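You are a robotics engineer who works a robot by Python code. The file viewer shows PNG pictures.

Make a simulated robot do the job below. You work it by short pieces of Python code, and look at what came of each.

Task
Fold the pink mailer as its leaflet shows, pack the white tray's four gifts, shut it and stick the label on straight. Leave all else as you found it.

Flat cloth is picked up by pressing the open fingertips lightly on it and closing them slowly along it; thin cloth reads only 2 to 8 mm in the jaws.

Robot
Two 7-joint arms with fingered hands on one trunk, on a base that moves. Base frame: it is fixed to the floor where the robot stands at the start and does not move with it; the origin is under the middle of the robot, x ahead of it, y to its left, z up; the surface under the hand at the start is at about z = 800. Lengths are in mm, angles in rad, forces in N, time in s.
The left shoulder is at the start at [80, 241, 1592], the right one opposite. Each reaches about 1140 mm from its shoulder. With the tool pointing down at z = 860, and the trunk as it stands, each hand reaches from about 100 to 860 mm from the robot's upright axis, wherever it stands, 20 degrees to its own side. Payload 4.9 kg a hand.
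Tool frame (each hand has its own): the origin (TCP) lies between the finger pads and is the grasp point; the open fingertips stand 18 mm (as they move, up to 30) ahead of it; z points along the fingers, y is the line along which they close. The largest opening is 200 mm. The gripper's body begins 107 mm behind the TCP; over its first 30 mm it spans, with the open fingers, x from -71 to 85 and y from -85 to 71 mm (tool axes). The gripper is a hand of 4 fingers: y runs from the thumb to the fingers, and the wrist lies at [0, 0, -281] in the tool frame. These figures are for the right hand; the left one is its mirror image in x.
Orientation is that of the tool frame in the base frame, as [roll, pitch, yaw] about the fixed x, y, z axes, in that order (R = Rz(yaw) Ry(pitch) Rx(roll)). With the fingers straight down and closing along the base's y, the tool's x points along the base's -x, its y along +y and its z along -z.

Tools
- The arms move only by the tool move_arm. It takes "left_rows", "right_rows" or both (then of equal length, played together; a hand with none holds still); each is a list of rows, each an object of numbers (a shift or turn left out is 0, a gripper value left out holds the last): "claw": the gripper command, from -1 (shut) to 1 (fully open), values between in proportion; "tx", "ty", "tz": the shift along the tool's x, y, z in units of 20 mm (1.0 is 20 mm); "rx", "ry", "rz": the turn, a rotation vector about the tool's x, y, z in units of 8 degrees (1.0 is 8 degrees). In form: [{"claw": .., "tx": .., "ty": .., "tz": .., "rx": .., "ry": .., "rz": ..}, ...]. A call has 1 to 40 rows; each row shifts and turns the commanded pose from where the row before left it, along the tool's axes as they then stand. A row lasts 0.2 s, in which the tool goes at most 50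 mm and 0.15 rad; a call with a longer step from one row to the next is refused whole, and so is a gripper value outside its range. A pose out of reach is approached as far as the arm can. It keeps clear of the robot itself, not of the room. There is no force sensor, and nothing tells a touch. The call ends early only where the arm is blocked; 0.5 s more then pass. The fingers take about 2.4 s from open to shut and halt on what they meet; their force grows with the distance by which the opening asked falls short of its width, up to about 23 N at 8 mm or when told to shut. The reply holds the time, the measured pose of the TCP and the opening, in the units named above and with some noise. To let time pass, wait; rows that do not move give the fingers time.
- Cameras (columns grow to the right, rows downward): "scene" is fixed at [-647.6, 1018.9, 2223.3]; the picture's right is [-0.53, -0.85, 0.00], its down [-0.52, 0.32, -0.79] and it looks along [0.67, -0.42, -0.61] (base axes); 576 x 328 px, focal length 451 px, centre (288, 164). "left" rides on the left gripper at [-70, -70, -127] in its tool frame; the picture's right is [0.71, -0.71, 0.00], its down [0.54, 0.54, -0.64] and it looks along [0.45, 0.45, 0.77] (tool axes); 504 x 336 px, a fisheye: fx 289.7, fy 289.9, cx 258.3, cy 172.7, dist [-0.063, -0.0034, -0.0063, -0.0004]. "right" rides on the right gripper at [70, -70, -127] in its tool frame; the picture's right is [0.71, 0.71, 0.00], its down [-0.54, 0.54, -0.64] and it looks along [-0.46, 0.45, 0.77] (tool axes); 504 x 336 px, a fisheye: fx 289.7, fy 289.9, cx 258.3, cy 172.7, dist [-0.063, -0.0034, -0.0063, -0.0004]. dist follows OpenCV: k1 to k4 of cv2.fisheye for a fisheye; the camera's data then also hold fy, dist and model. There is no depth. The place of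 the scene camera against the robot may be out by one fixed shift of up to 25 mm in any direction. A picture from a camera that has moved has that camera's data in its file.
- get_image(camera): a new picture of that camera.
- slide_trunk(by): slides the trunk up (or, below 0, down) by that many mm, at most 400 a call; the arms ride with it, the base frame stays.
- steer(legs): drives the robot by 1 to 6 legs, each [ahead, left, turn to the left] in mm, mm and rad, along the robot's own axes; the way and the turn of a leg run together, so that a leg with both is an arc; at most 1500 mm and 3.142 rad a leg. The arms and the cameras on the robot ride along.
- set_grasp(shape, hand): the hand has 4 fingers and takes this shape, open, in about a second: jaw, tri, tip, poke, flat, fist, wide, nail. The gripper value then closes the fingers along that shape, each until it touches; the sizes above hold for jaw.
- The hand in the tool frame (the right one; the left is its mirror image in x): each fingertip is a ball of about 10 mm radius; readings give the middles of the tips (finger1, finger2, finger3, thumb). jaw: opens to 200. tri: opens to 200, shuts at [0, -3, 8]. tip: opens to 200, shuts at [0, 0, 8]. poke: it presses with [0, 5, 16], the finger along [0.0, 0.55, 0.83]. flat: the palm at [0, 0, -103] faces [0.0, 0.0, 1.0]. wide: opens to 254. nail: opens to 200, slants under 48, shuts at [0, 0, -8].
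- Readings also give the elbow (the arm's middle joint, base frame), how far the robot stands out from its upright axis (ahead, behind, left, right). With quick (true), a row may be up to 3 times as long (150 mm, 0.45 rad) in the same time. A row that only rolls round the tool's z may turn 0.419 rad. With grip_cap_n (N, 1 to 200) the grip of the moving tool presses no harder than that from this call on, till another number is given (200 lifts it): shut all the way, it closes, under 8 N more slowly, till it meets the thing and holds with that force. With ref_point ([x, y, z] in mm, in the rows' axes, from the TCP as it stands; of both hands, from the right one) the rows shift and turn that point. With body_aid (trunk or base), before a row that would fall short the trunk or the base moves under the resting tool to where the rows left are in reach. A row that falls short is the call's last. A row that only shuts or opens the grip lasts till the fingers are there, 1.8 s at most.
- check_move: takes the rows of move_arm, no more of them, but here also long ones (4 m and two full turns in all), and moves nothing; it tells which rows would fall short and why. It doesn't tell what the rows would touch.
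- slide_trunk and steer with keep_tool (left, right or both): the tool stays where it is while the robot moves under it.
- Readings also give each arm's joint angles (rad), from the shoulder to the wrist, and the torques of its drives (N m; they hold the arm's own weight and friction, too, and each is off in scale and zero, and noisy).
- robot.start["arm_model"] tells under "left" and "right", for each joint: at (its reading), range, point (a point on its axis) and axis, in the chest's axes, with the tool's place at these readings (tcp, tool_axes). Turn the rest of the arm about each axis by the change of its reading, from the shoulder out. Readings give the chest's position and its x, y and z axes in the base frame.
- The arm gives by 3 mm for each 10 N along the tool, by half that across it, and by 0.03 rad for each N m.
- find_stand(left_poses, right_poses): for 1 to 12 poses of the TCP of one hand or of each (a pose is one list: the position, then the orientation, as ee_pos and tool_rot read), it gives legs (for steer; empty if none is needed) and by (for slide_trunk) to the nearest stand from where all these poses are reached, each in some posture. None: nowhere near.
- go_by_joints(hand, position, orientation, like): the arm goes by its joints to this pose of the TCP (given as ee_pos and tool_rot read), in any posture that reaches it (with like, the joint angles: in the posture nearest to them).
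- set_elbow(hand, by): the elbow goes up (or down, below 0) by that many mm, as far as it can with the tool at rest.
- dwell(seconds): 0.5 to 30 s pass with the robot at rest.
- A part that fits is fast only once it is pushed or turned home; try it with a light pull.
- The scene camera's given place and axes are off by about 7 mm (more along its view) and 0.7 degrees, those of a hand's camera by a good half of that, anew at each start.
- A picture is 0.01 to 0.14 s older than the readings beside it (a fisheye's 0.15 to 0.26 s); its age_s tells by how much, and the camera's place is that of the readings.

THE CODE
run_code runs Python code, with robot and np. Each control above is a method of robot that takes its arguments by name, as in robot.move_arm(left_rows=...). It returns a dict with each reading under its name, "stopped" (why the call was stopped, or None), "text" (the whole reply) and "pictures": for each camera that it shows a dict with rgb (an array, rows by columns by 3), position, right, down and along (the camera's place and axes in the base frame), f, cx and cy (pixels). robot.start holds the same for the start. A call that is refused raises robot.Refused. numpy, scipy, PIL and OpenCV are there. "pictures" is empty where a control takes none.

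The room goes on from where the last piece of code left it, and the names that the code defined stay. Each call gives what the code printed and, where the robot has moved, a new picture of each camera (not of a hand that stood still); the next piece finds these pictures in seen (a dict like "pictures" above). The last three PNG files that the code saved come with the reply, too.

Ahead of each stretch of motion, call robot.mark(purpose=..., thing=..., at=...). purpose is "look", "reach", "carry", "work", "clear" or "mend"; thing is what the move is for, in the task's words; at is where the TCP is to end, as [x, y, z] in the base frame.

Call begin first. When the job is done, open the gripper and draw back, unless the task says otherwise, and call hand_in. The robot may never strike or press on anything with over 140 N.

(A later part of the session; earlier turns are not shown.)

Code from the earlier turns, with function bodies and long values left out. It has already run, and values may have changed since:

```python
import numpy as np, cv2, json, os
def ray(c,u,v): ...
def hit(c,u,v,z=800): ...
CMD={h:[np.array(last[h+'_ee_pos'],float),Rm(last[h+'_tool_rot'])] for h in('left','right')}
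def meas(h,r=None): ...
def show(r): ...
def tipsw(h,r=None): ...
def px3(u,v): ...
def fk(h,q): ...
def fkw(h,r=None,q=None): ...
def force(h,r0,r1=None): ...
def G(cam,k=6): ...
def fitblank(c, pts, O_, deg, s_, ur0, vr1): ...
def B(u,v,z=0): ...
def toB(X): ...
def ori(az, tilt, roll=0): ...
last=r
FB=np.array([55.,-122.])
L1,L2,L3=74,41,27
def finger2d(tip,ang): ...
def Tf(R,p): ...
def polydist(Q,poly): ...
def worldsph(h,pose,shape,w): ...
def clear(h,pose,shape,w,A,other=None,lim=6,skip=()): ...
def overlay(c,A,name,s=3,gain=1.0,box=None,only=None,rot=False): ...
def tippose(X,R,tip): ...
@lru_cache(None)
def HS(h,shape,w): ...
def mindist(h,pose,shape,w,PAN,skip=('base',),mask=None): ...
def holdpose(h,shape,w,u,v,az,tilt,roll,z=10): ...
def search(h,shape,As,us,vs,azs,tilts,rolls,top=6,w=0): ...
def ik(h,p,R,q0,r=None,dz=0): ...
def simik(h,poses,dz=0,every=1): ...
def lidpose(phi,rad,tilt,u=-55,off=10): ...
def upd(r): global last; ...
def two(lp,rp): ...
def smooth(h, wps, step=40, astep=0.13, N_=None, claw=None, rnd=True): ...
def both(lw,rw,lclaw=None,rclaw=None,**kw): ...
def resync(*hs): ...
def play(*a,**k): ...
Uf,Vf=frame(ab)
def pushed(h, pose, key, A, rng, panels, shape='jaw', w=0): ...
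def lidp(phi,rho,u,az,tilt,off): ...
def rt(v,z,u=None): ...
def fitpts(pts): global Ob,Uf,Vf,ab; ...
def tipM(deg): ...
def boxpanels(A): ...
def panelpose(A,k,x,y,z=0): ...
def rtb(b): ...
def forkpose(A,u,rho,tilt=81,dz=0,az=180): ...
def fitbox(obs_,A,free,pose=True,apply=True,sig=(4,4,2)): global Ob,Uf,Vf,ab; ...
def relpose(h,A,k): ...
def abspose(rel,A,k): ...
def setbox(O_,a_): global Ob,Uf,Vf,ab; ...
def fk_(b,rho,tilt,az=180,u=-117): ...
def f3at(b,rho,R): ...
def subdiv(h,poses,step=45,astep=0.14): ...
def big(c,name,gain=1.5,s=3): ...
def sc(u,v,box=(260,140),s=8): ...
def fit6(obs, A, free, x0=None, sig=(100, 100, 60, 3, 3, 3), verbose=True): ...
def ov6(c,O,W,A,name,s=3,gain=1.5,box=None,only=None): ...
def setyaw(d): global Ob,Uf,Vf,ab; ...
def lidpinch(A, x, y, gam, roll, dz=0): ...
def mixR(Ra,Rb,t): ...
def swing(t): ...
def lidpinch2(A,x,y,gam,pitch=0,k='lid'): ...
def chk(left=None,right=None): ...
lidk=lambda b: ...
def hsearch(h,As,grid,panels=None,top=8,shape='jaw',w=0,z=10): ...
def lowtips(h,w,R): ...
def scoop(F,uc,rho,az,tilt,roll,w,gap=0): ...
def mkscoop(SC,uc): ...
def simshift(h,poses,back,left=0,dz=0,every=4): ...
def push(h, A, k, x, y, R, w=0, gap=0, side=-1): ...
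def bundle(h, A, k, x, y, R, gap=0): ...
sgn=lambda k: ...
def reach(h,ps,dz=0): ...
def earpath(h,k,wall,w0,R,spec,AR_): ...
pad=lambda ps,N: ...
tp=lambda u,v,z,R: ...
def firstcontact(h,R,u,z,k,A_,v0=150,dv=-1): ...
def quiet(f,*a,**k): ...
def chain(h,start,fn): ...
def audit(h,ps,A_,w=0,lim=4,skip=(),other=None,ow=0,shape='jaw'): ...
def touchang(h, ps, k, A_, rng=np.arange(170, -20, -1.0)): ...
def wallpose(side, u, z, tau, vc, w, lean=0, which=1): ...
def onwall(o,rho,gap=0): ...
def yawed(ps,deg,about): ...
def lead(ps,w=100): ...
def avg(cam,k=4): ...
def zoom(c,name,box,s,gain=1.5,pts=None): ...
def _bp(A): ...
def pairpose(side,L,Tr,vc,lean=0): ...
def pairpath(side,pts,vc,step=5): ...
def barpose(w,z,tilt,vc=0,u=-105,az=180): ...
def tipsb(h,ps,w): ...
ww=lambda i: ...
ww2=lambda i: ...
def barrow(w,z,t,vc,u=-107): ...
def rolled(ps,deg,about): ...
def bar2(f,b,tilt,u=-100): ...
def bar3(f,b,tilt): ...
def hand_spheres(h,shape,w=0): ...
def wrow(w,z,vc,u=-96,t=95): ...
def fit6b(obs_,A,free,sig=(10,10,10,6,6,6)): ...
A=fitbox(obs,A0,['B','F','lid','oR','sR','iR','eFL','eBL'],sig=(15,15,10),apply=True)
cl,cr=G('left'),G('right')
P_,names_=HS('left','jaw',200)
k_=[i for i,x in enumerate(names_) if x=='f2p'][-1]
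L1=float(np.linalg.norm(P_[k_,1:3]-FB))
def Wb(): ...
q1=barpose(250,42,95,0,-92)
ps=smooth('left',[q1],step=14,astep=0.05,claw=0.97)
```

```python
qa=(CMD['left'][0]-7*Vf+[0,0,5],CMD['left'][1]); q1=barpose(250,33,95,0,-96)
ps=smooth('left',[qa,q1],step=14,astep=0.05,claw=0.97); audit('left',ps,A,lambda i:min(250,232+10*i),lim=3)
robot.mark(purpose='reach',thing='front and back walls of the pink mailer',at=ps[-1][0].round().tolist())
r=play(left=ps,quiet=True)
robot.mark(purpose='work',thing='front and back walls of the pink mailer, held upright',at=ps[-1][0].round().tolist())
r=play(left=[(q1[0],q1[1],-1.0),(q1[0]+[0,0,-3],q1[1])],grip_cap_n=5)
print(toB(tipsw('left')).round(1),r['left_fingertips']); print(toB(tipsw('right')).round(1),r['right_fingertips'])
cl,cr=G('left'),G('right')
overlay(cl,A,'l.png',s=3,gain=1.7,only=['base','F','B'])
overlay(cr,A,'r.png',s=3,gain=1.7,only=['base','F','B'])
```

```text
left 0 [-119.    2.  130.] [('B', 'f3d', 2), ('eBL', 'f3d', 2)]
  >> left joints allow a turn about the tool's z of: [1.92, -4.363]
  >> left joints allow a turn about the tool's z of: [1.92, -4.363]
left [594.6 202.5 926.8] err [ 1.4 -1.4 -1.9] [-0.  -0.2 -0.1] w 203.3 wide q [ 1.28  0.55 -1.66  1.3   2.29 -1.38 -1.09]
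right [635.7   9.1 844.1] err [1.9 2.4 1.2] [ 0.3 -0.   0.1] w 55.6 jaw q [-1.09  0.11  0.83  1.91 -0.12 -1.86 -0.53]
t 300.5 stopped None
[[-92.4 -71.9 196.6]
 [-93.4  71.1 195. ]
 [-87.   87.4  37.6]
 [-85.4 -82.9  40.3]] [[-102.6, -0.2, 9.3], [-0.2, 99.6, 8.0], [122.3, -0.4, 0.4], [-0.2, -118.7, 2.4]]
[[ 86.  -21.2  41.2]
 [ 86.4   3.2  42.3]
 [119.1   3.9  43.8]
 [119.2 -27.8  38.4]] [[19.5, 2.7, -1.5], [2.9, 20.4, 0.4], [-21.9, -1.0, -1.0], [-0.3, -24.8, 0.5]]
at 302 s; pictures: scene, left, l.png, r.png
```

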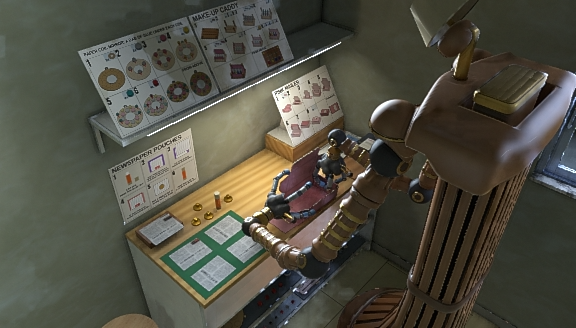

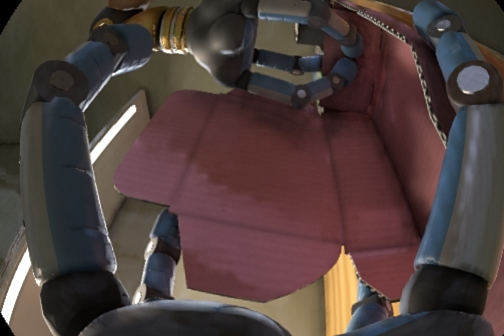

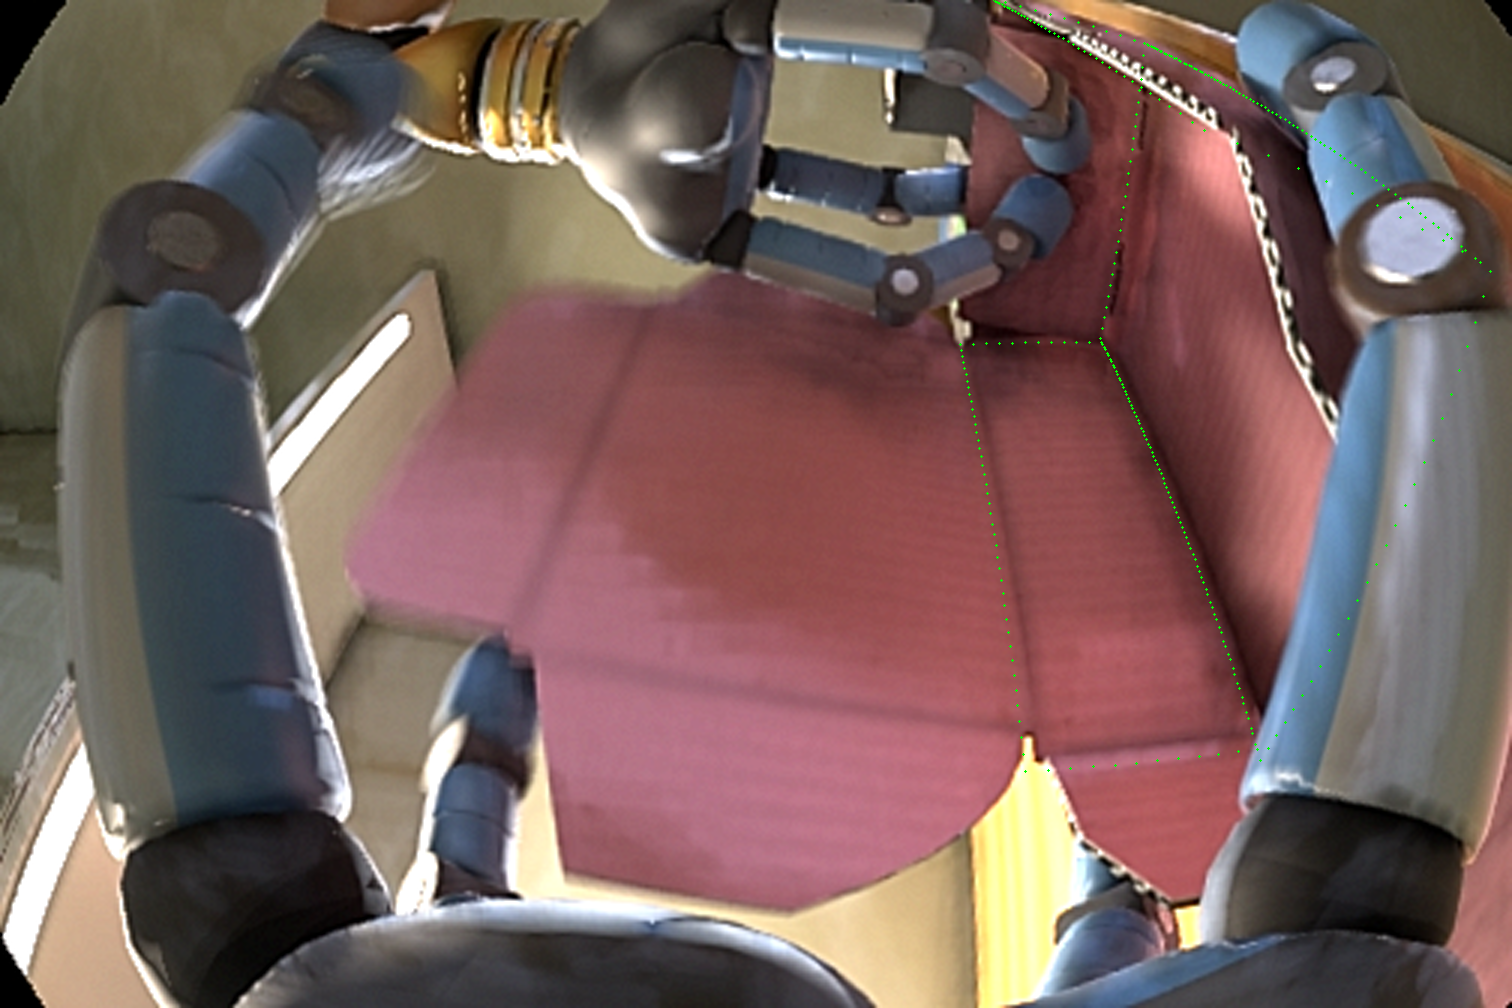

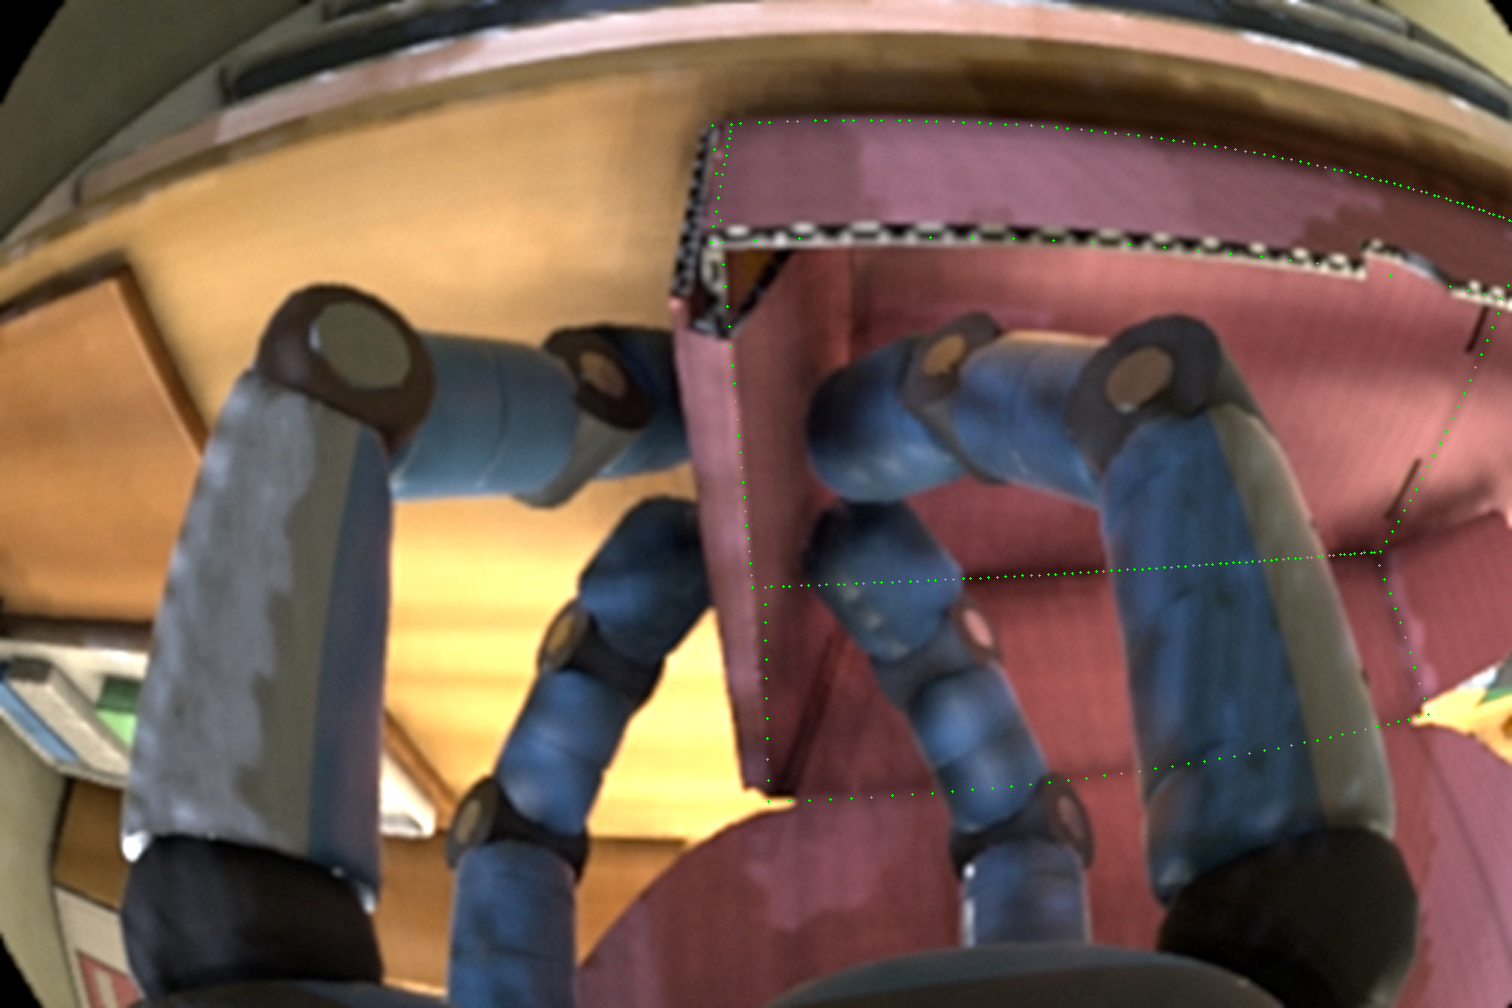

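```python
cs=avg('scene',3); cl=avg('left',2); cr=avg('right',2)
overlay(cl,None,'l.png',s=2,gain=1.2); overlay(cr,None,'r.png',s=2,gain=1.2)
zoom(cs,'s.png',(230,110,400,260),6,1.2)
show(last)
print(last['text'])
print(A)
```

```text
left [594.6 202.5 926.8] err [ 1.4 -1.4 -1.9] [-0.  -0.2 -0.1] w 203.3 wide q [ 1.28  0.55 -1.66  1.3   2.29 -1.38 -1.09]
right [635.7   9.1 844.1] err [1.9 2.4 1.2] [ 0.3 -0.   0.1] w 55.6 jaw q [-1.09  0.11  0.83  1.91 -0.12 -1.86 -0.53]
t 300.5 stopped None
time: 300.5
left_ee_pos: [594.6, 202.5, 926.8]
left_tool_rot: [1.446, 0.779, 0.175]
left_grip_width: 203.3
left_shape: wide
left_fingertips: [[-102.6, -0.2, 9.3], [-0.2, 99.6, 8.0], [122.3, -0.4, 0.4], [-0.2, -118.7, 2.4]]
left_joint angles: [1.279, 0.546, -1.66, 1.295, 2.29, -1.377, -1.094]
left_joint torques: [0.67, 14.89, 7.92, 11.37, 2.0, -0.52, 0.2]
left_elbow: [133.4, 433.4, 1051.4]
right_ee_pos: [635.7, 9.1, 844.1]
right_tool_rot: [3.05, 0.084, 2.572]
right_grip_width: 55.6
right_shape: jaw
right_fingertips: [[19.5, 2.7, -1.5], [2.9, 20.4, 0.4], [-21.9, -1.0, -1.0], [-0.3, -24.8, 0.5]]
right_joint angles: [-1.089, 0.112, 0.827, 1.913, -0.115, -1.862, -0.532]
right_joint torques: [-0.23, 7.99, 3.12, 10.87, -0.02, -0.59, -0.46]
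right_elbow: [253.6, -190.1, 993.7]
left joints allow a turn about the tool's z of: [1.92, -4.363]
trunk travel left (down, up): [-454.0, 386.0]
robot x, y, heading: [66.0, -44.8, 0.253]
stands out: [675.0, 300.0, 536.0, 344.0]
chest position: [70.2, -42.1, 1435.9]
chest axes: [[0.9682, 0.2503, -0.0027], [-0.2503, 0.9682, -0.0013], [0.0023, 0.002, 1.0]]
{'B': np.float64(83.28341153727521), 'lid': np.float64(12.23105136846237), 'F': np.float64(82.46780186933289), 'eFL': np.float64(30.54714505672869), 'eBL': np.float64(28.664790045116142), 'eFR': 88, 'eBR': 88, 'oR': np.float64(89.45913204918847), 'sR': 70, 'iR': 91}
at 302 s; pictures: l.png, r.png, s.png
```

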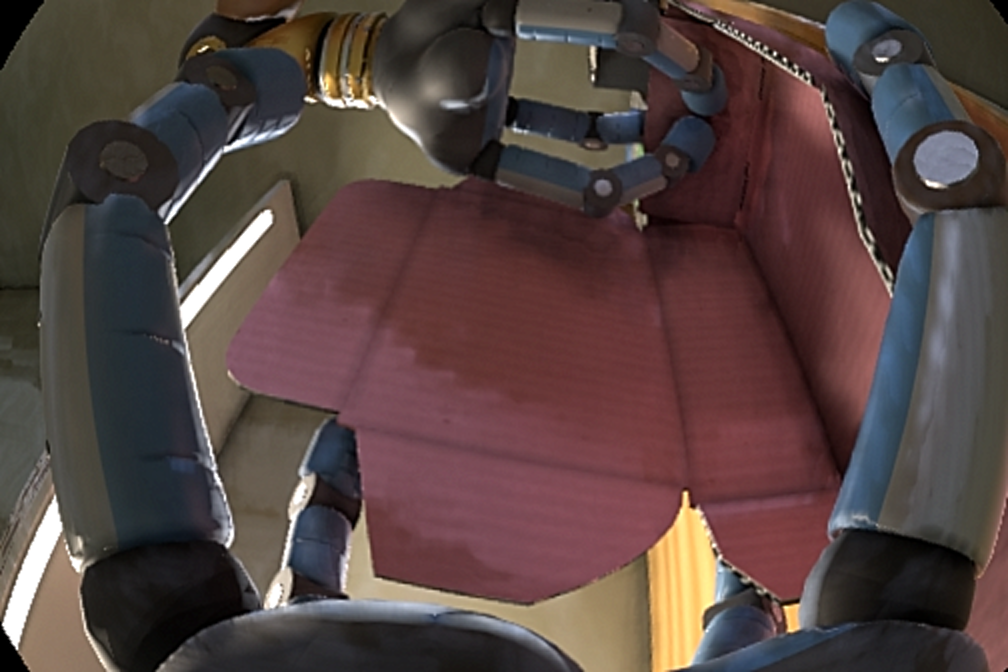

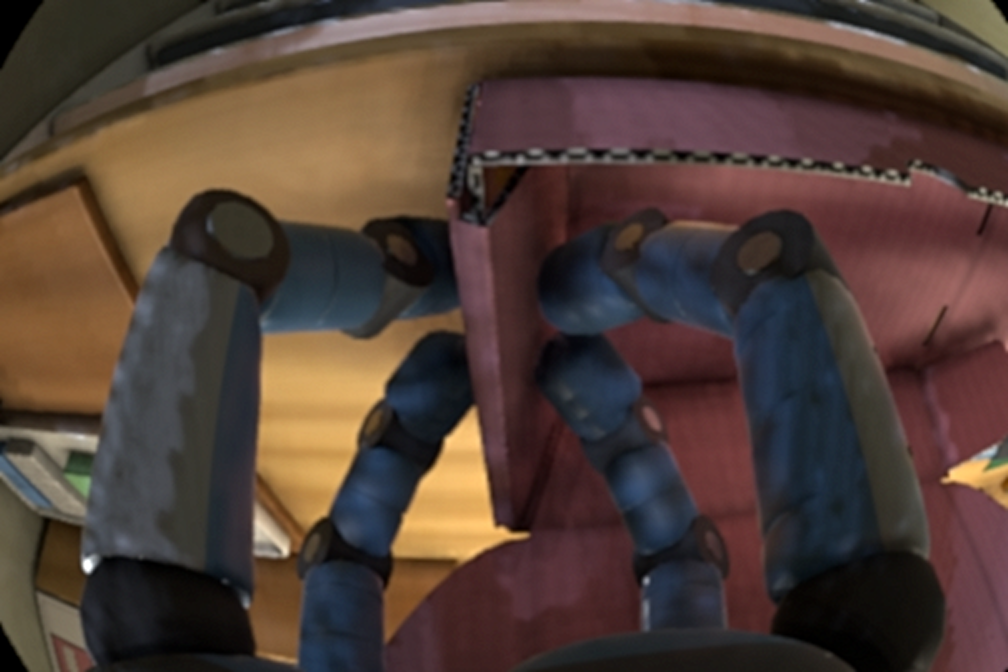

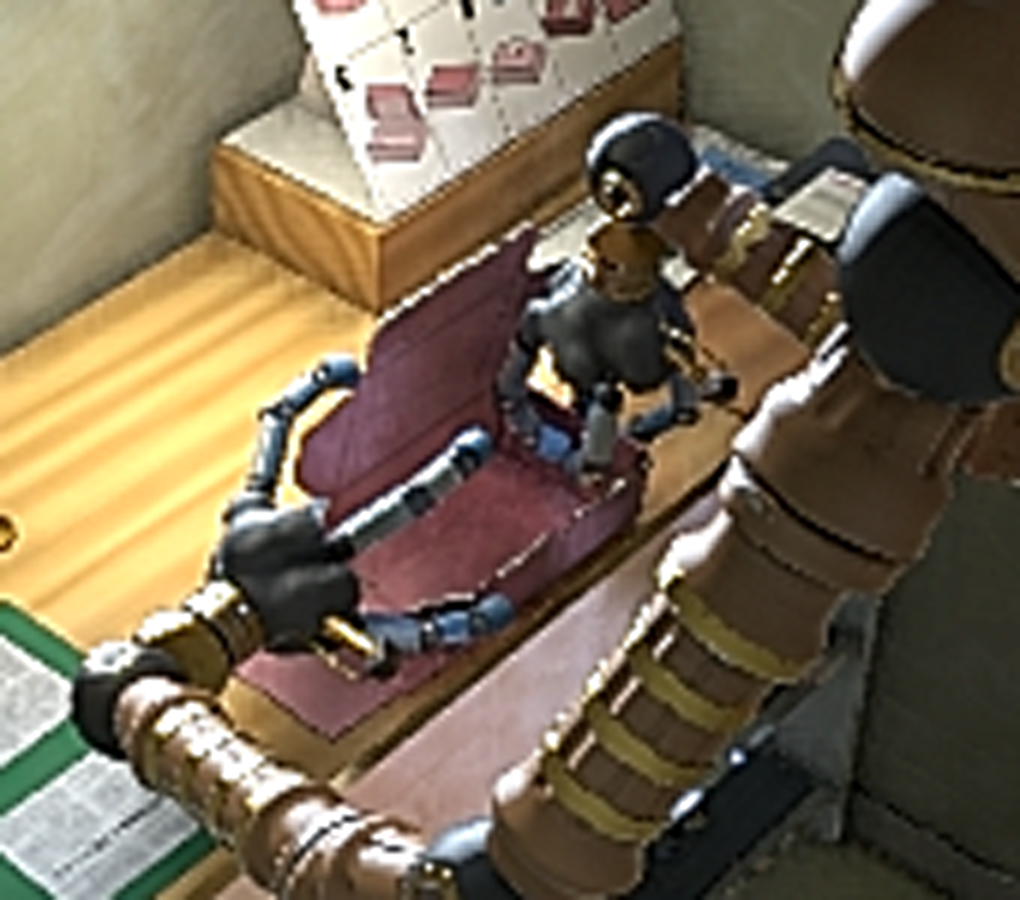

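```python
r=robot.dwell(seconds=0.5); upd(r); show(r)
print(r['left_fingertips'],r['right_fingertips'])
for h in ('left','right'):
    p,R=meas(h); print(h,toB(p+np.array(r[h+'_fingertips'])@R.T).round(1))
cl=avg('left',2); cr=avg('right',2)
overlay(cl,A,'l.png',s=3,gain=1.3); overlay(cr,A,'r.png',s=3,gain=1.5)
```

```text
left [594.2 202.1 927. ] err [ 1.  -1.8 -1.7] [-0.  -0.1 -0.2] w 180.6 wide q [ 1.28  0.55 -1.66  1.3   2.29 -1.38 -1.09]
right [635.7   9.1 844.1] err [1.9 2.4 1.2] [ 0.3 -0.   0.1] w 55.6 jaw q [-1.09  0.11  0.83  1.91 -0.12 -1.86 -0.53]
t 302.1 stopped None
[[-75.6, -0.1, 7.8], [-0.2, 87.2, 8.0], [122.3, -0.4, 0.4], [-0.2, -118.7, 2.4]] [[19.5, 2.7, -1.5], [2.9, 20.4, 0.4], [-21.9, -1.0, -1.0], [-0.3, -24.8, 0.5]]
left [[-91.9 -53.2 177.8]
 [-92.2  61.9 186.4]
 [-86.6  86.8  37.7]
 [-85.4 -83.5  40.6]]
right [[ 86.  -21.2  41.2]
 [ 86.4   3.2  42.3]
 [119.1   3.9  43.8]
 [119.2 -27.8  38.4]]
at 302 s; pictures: scene, left, l.png, r.png
```

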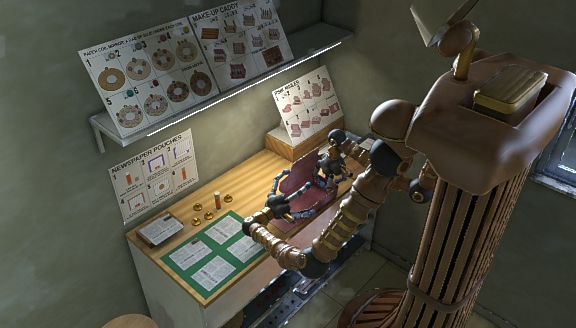

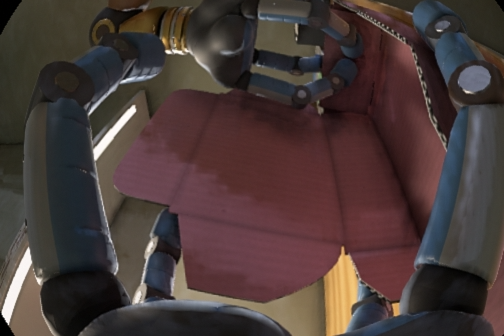

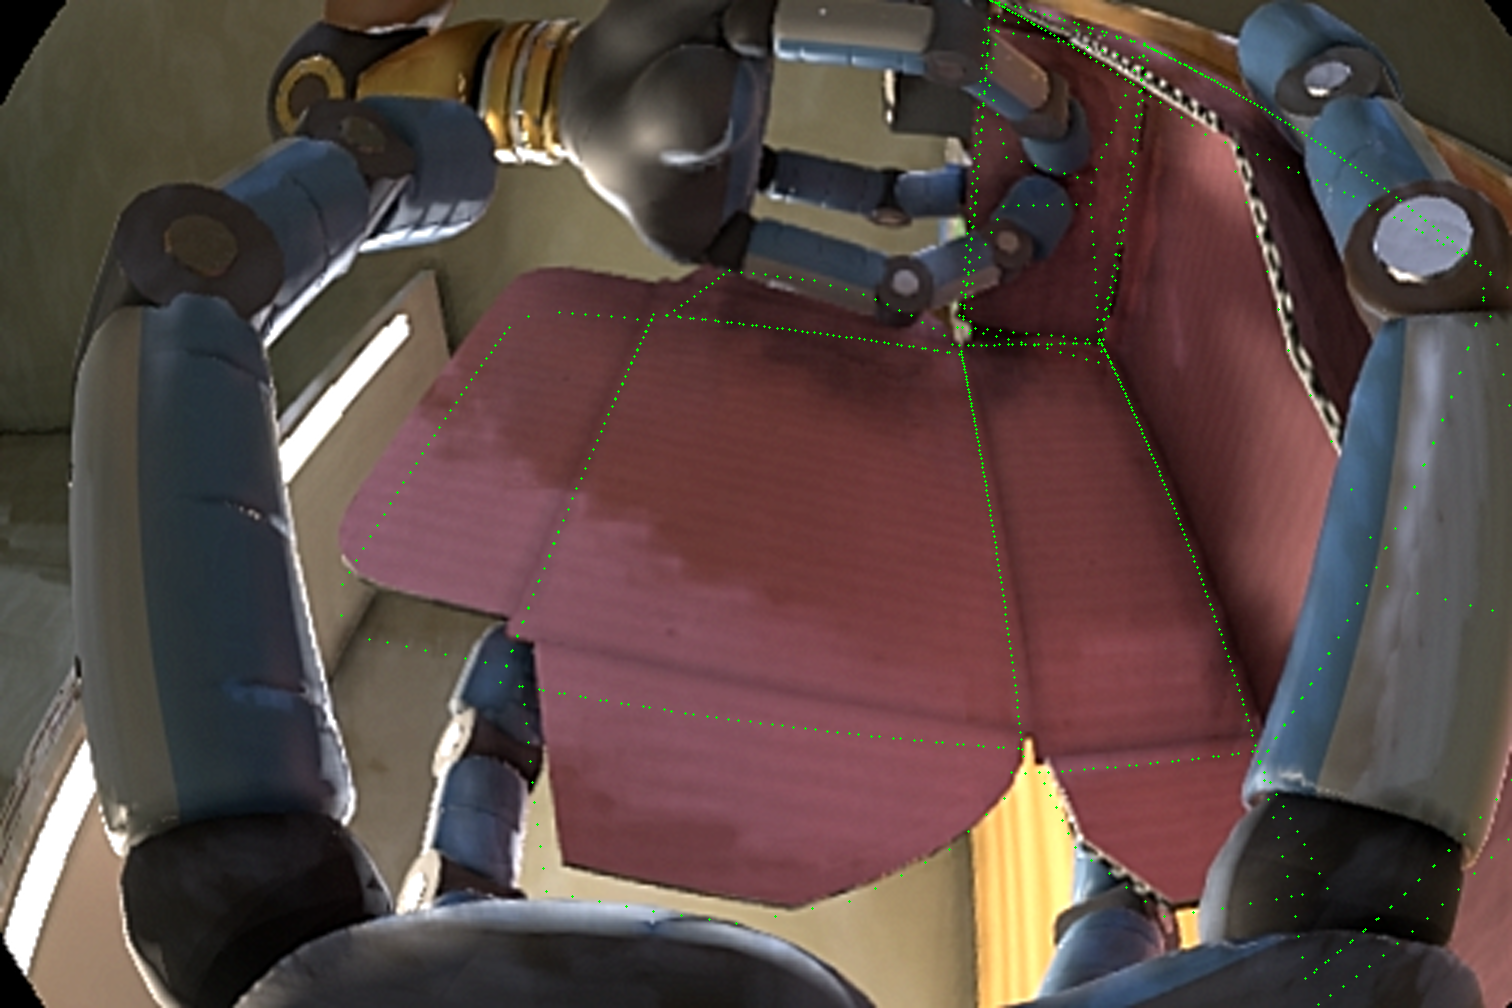

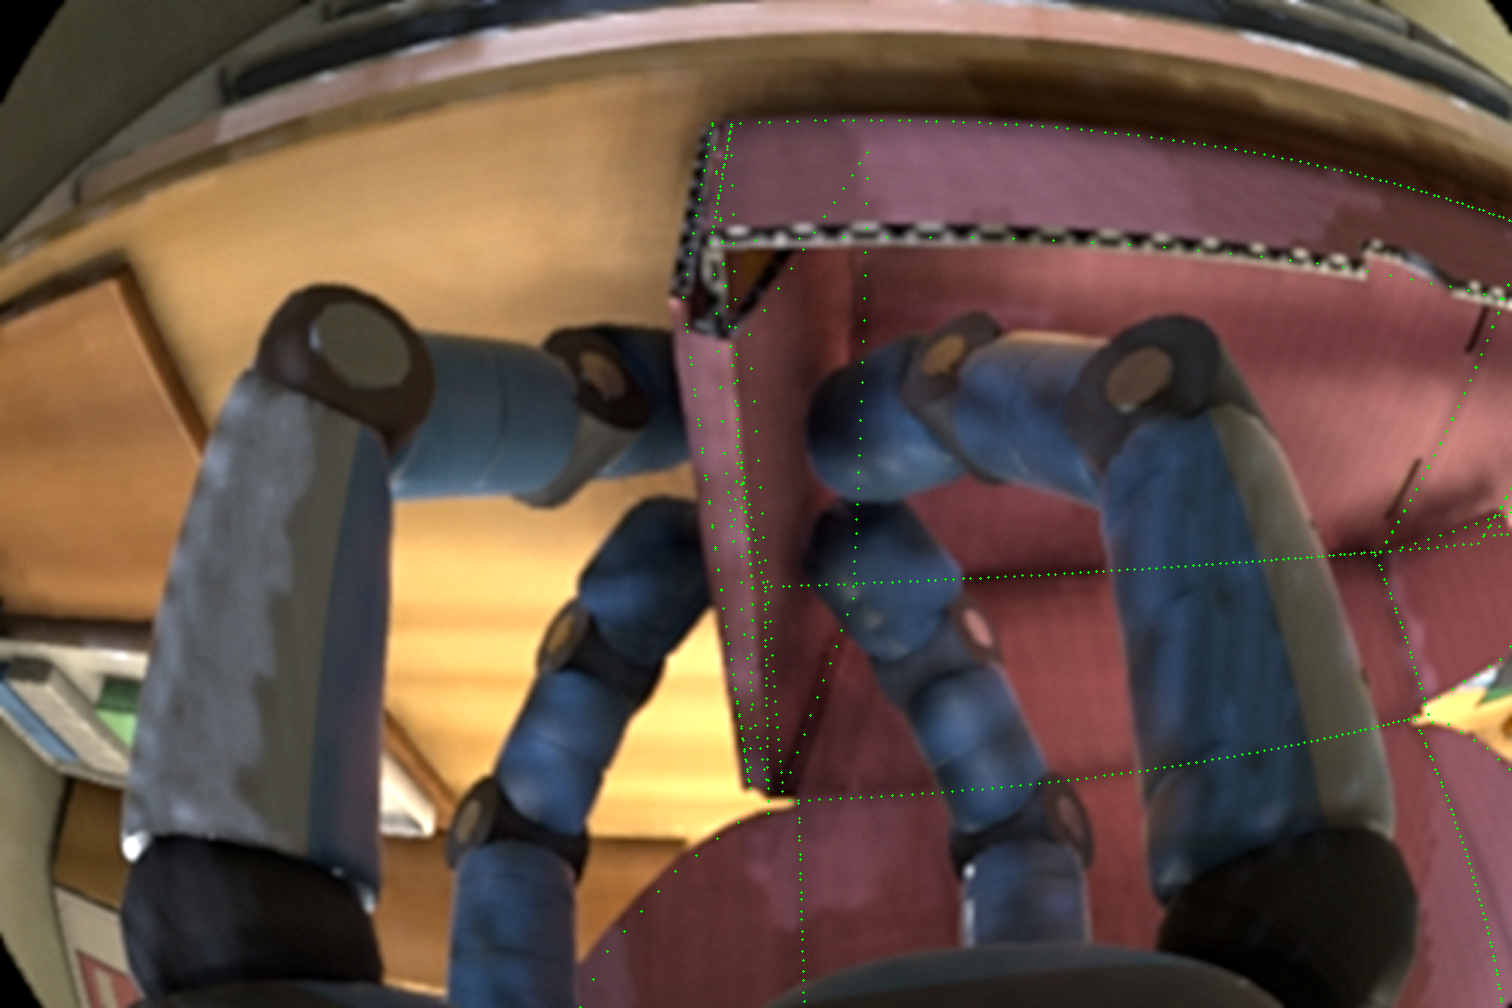

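```python
robot.mark(purpose='work',thing='front and back walls of the pink mailer',at=[float(x) for x in CMD['left'][0]])
r=robot.move_arm(left_rows=[{'claw':0.74}],grip_cap_n=200); upd(r); show(r)
r=robot.dwell(seconds=1.0); upd(r); show(r)
def tb(h,r=None):
    r=r or last; p,R=meas(h,r); return toB(p+np.array(r[h+'_fingertips'])@R.T).round(1)
print(r['left_fingertips'],r['right_fingertips']); print(tb('left'),tb('right'))
cl=avg('left',2); cr=avg('right',2)
overlay(cl,A,'l.png',s=3,gain=1.3); overlay(cr,A,'r.png',s=3,gain=1.5)
```

```text
>> left joints allow a turn about the tool's z of: [1.92, -4.363]
left [594.7 202.4 927. ] err [ 1.5 -1.5 -1.7] [ 0.1 -0.2 -0.1] w 221.1 wide q [ 1.28  0.55 -1.66  1.3   2.29 -1.38 -1.1 ]
right [635.6   9.  843.8] err [1.8 2.3 0.9] [0.2 0.  0.1] w 55.6 jaw q [-1.09  0.11  0.83  1.91 -0.12 -1.86 -0.53]
t 303.5 stopped None
left [594.4 202.2 927. ] err [ 1.2 -1.7 -1.7] [-0.1 -0.1  0.1] w 221.2 wide q [ 1.28  0.55 -1.66  1.3   2.29 -1.38 -1.09]
right [635.5   9.  843.8] err [1.7 2.3 0.9] [ 0.3 -0.   0.1] w 55.6 jaw q [-1.09  0.11  0.83  1.91 -0.12 -1.86 -0.53]
t 304.5 stopped None
[[-119.8, 0.5, 1.7], [0.0, 119.8, 2.4], [119.3, 0.4, 1.8], [0.3, -119.9, 1.6]] [[19.5, 2.7, -1.5], [2.8, 19.9, -1.2], [-21.8, -2.0, -0.1], [-0.3, -24.8, 0.5]]
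[[-100.7  -83.8  208.8]
 [-100.1   85.3  208.7]
 [ -85.8   85.5   40.5]
 [ -85.7  -83.8   39.4]] [[ 86.1 -21.4  40.9]
 [ 86.8   2.4  43.6]
 [119.7   3.   42.5]
 [119.3 -28.   38.1]]
at 305 s; pictures: scene, left, l.png, r.png
```

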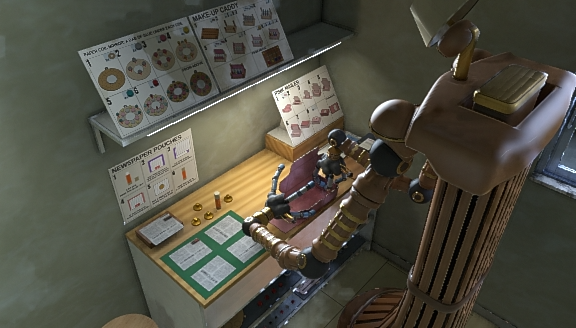

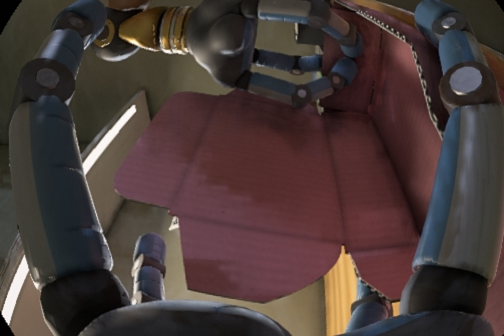

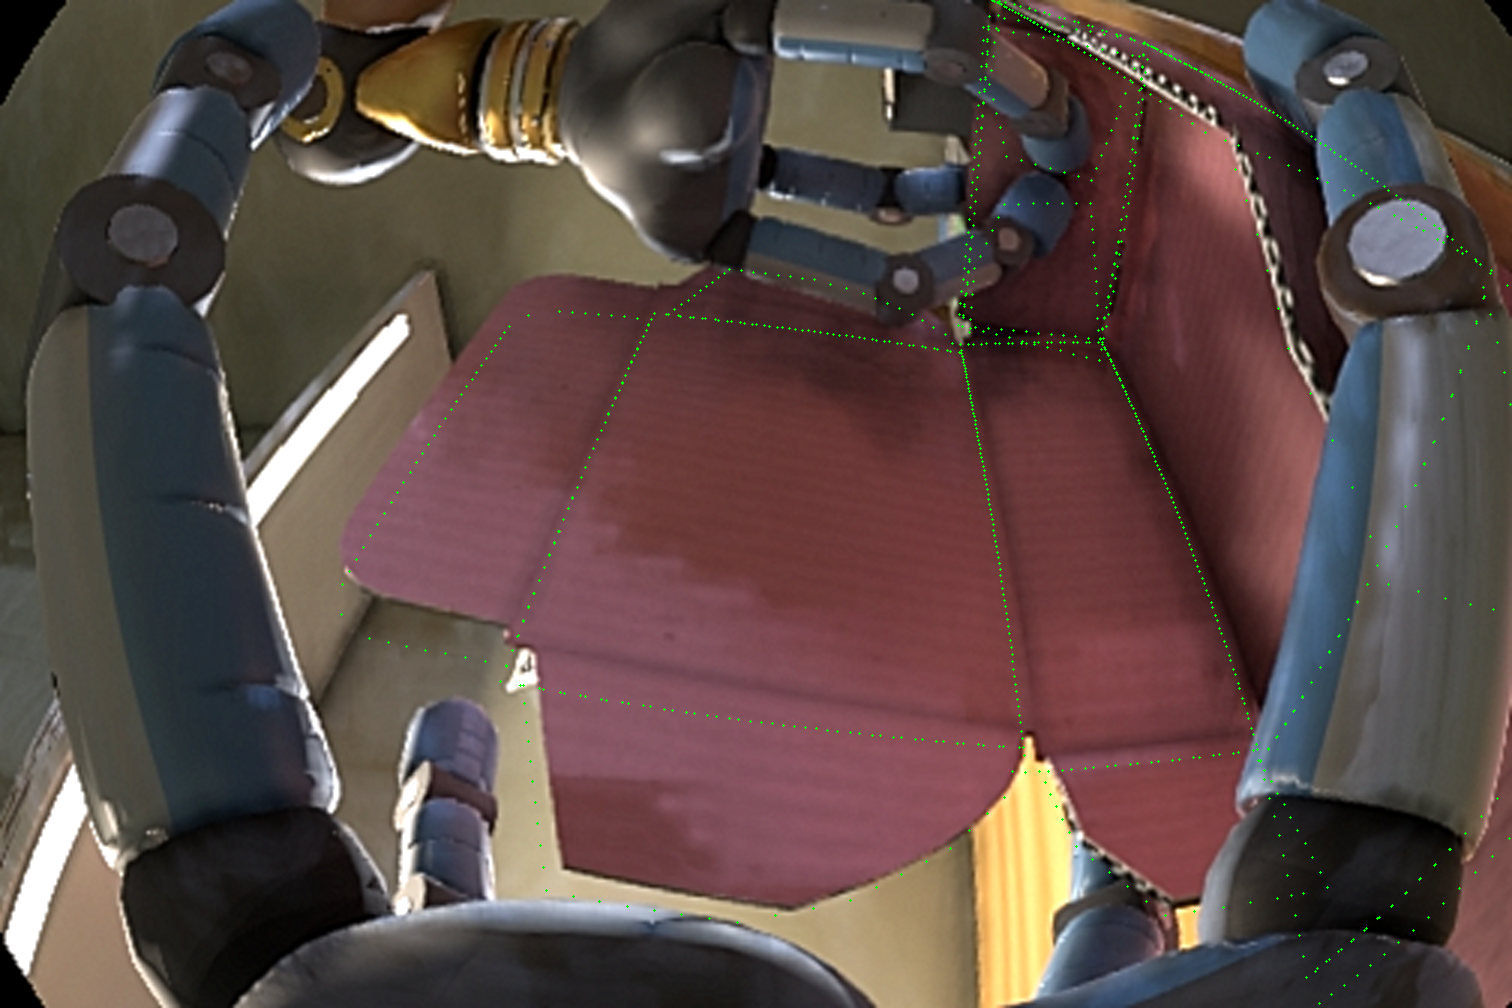

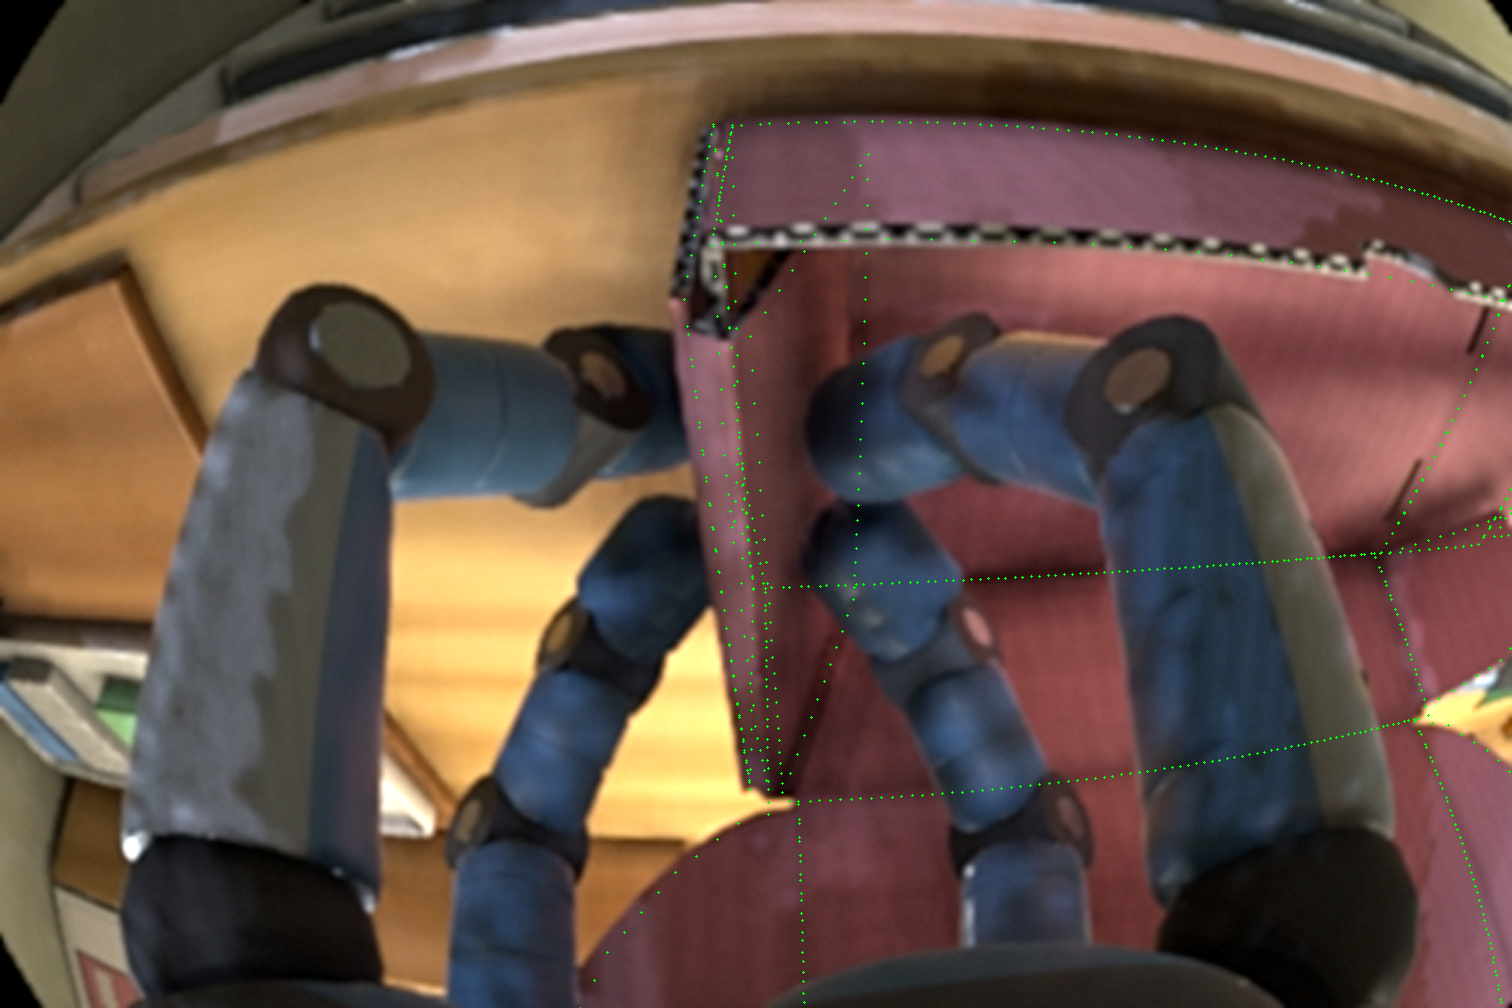

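```python
r=robot.move_arm(left_rows=[{'claw':0.665}]); upd(r); show(r)
print(r['left_fingertips'],r['right_fingertips']); print(tb('left'),tb('right'))
r=robot.dwell(seconds=0.6); upd(r); show(r)
print(r['left_fingertips'],r['right_fingertips']); print(tb('left'),tb('right'))
cl=avg('left',2); cr=avg('right',2)
overlay(cl,A,'l.png',s=3,gain=1.3); overlay(cr,A,'r.png',s=3,gain=1.5)
```

```text
>> left joints allow a turn about the tool's z of: [1.92, -4.363]
left [592.9 203.9 927. ] err [-0.3 -0.  -1.7] [ 0.2  0.3 -0.4] w 195.0 wide q [ 1.28  0.55 -1.66  1.3   2.29 -1.38 -1.09]
right [636.1   6.7 843.1] err [ 2.3 -0.   0.2] [ 0.4 -0.1 -0. ] w 55.4 jaw q [-1.09  0.11  0.83  1.92 -0.12 -1.86 -0.53]
t 305.6 stopped None
[[-94.8, -0.7, 12.4], [0.0, 96.7, 11.0], [110.8, 4.5, 7.0], [-0.3, -110.5, 8.2]] [[19.5, 2.7, -1.5], [2.8, 19.9, -1.2], [-21.8, -2.0, -0.1], [-0.3, -24.8, 0.5]]
[[-90.6 -67.6 191.6]
 [-91.2  68.3 192.8]
 [-83.2  80.8  49.3]
 [-82.9 -79.1  47.3]] [[ 88.4 -21.4  40.2]
 [ 89.2   2.4  42.9]
 [122.1   3.   41.8]
 [121.6 -28.   37.3]]
left [593.3 203.8 927.1] err [ 0.1 -0.1 -1.6] [ 0.3 -0.  -0.4] w 199.1 wide q [ 1.28  0.55 -1.66  1.3   2.29 -1.38 -1.09]
right [636.    7.1 843. ] err [2.2 0.4 0.1] [ 0.4 -0.1  0.1] w 55.4 jaw q [-1.09  0.11  0.83  1.92 -0.12 -1.86 -0.53]
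t 306.2 stopped None
[[-105.8, -0.5, 9.4], [-0.5, 107.9, 8.9], [114.1, 2.0, 5.5], [0.7, -111.7, 6.7]] [[19.5, 2.7, -1.5], [2.8, 19.9, -1.2], [-21.8, -2.0, -0.1], [-0.3, -24.8, 0.5]]
[[-94.  -75.3 198.9]
 [-93.7  75.8 201.4]
 [-84.2  82.2  45.7]
 [-84.1 -78.4  45.3]] [[ 88.1 -21.4  40.1]
 [ 88.8   2.4  42.8]
 [121.7   3.   41.7]
 [121.2 -28.   37.2]]
at 306 s; pictures: scene, left, l.png, r.png
```

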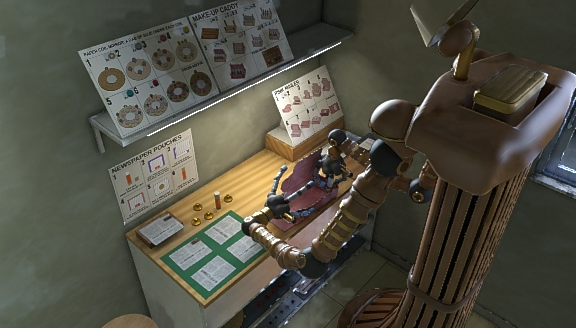

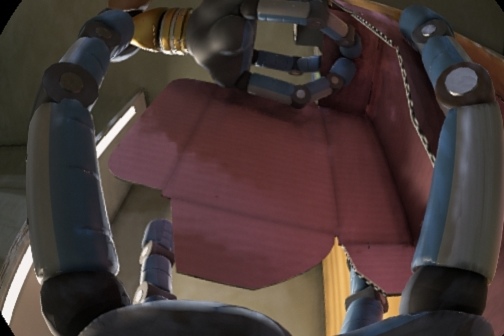

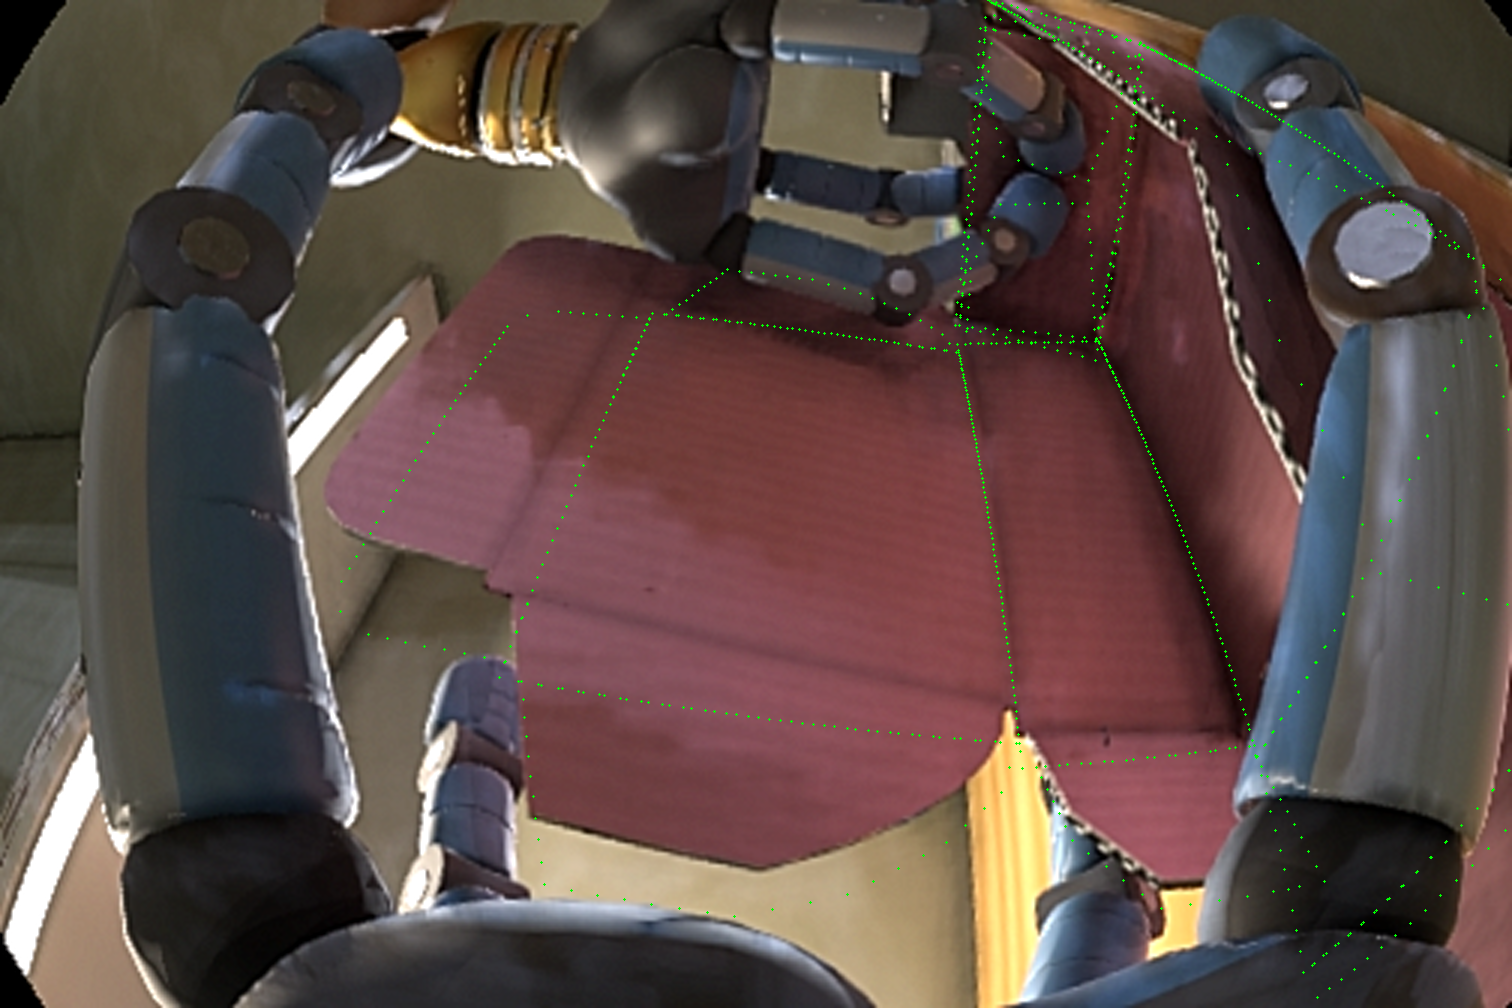

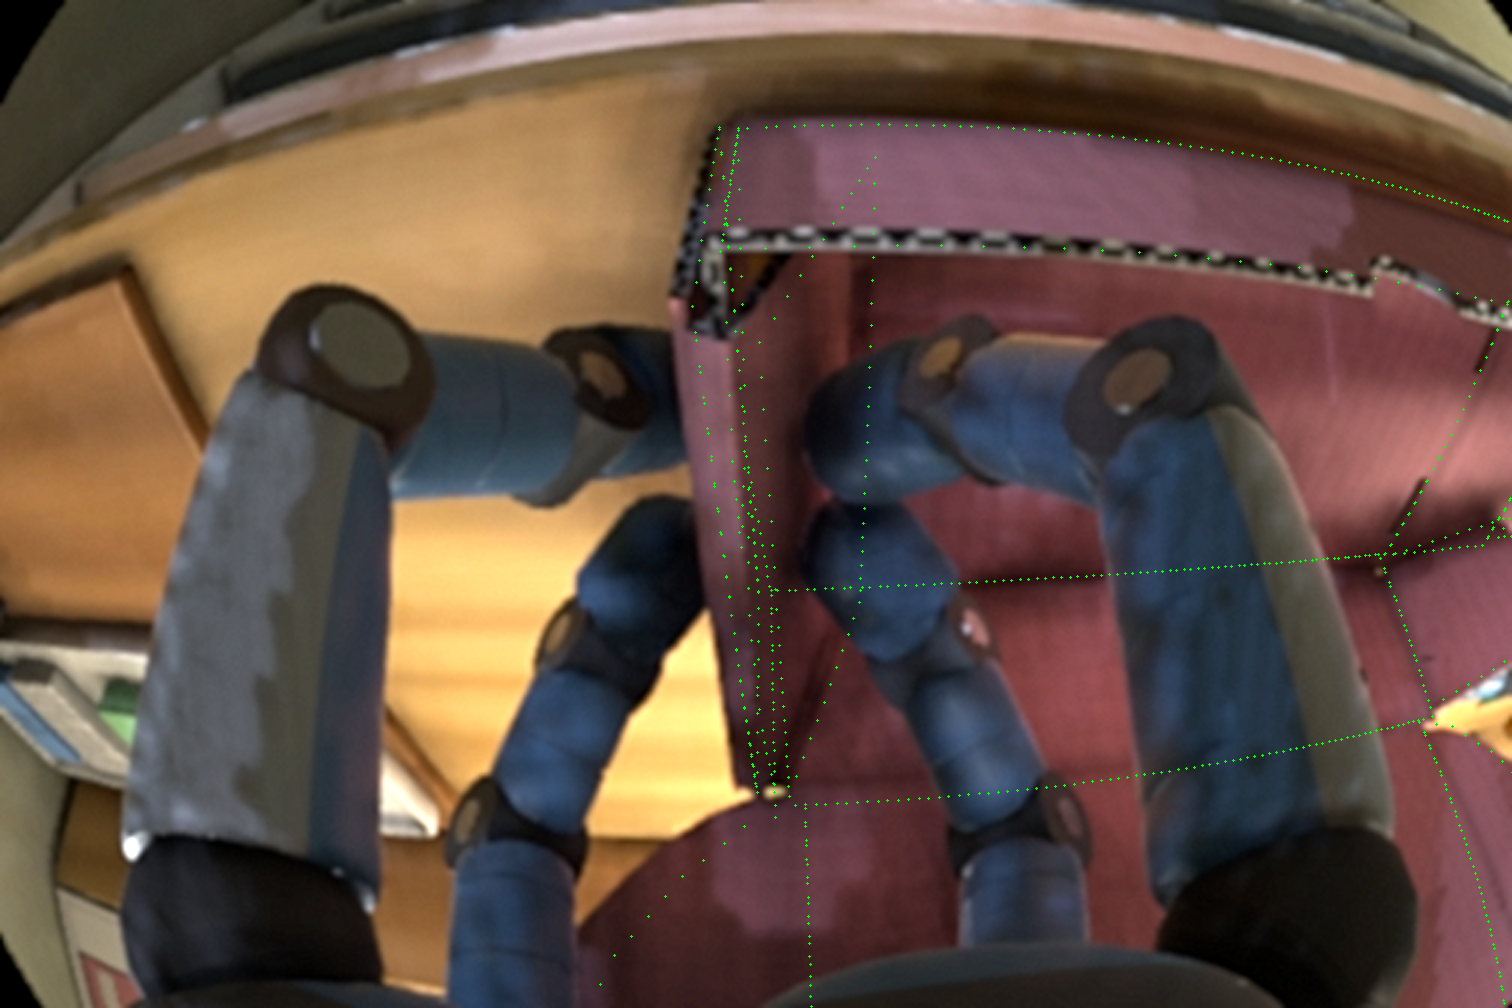

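```python
cl=avg('left',3); cr=avg('right',3)
overlay(cl,None,'l.png',s=3,gain=1.6); overlay(cr,None,'r.png',s=3,gain=1.8)
```

```text
at 306 s; pictures: l.png, r.png
```

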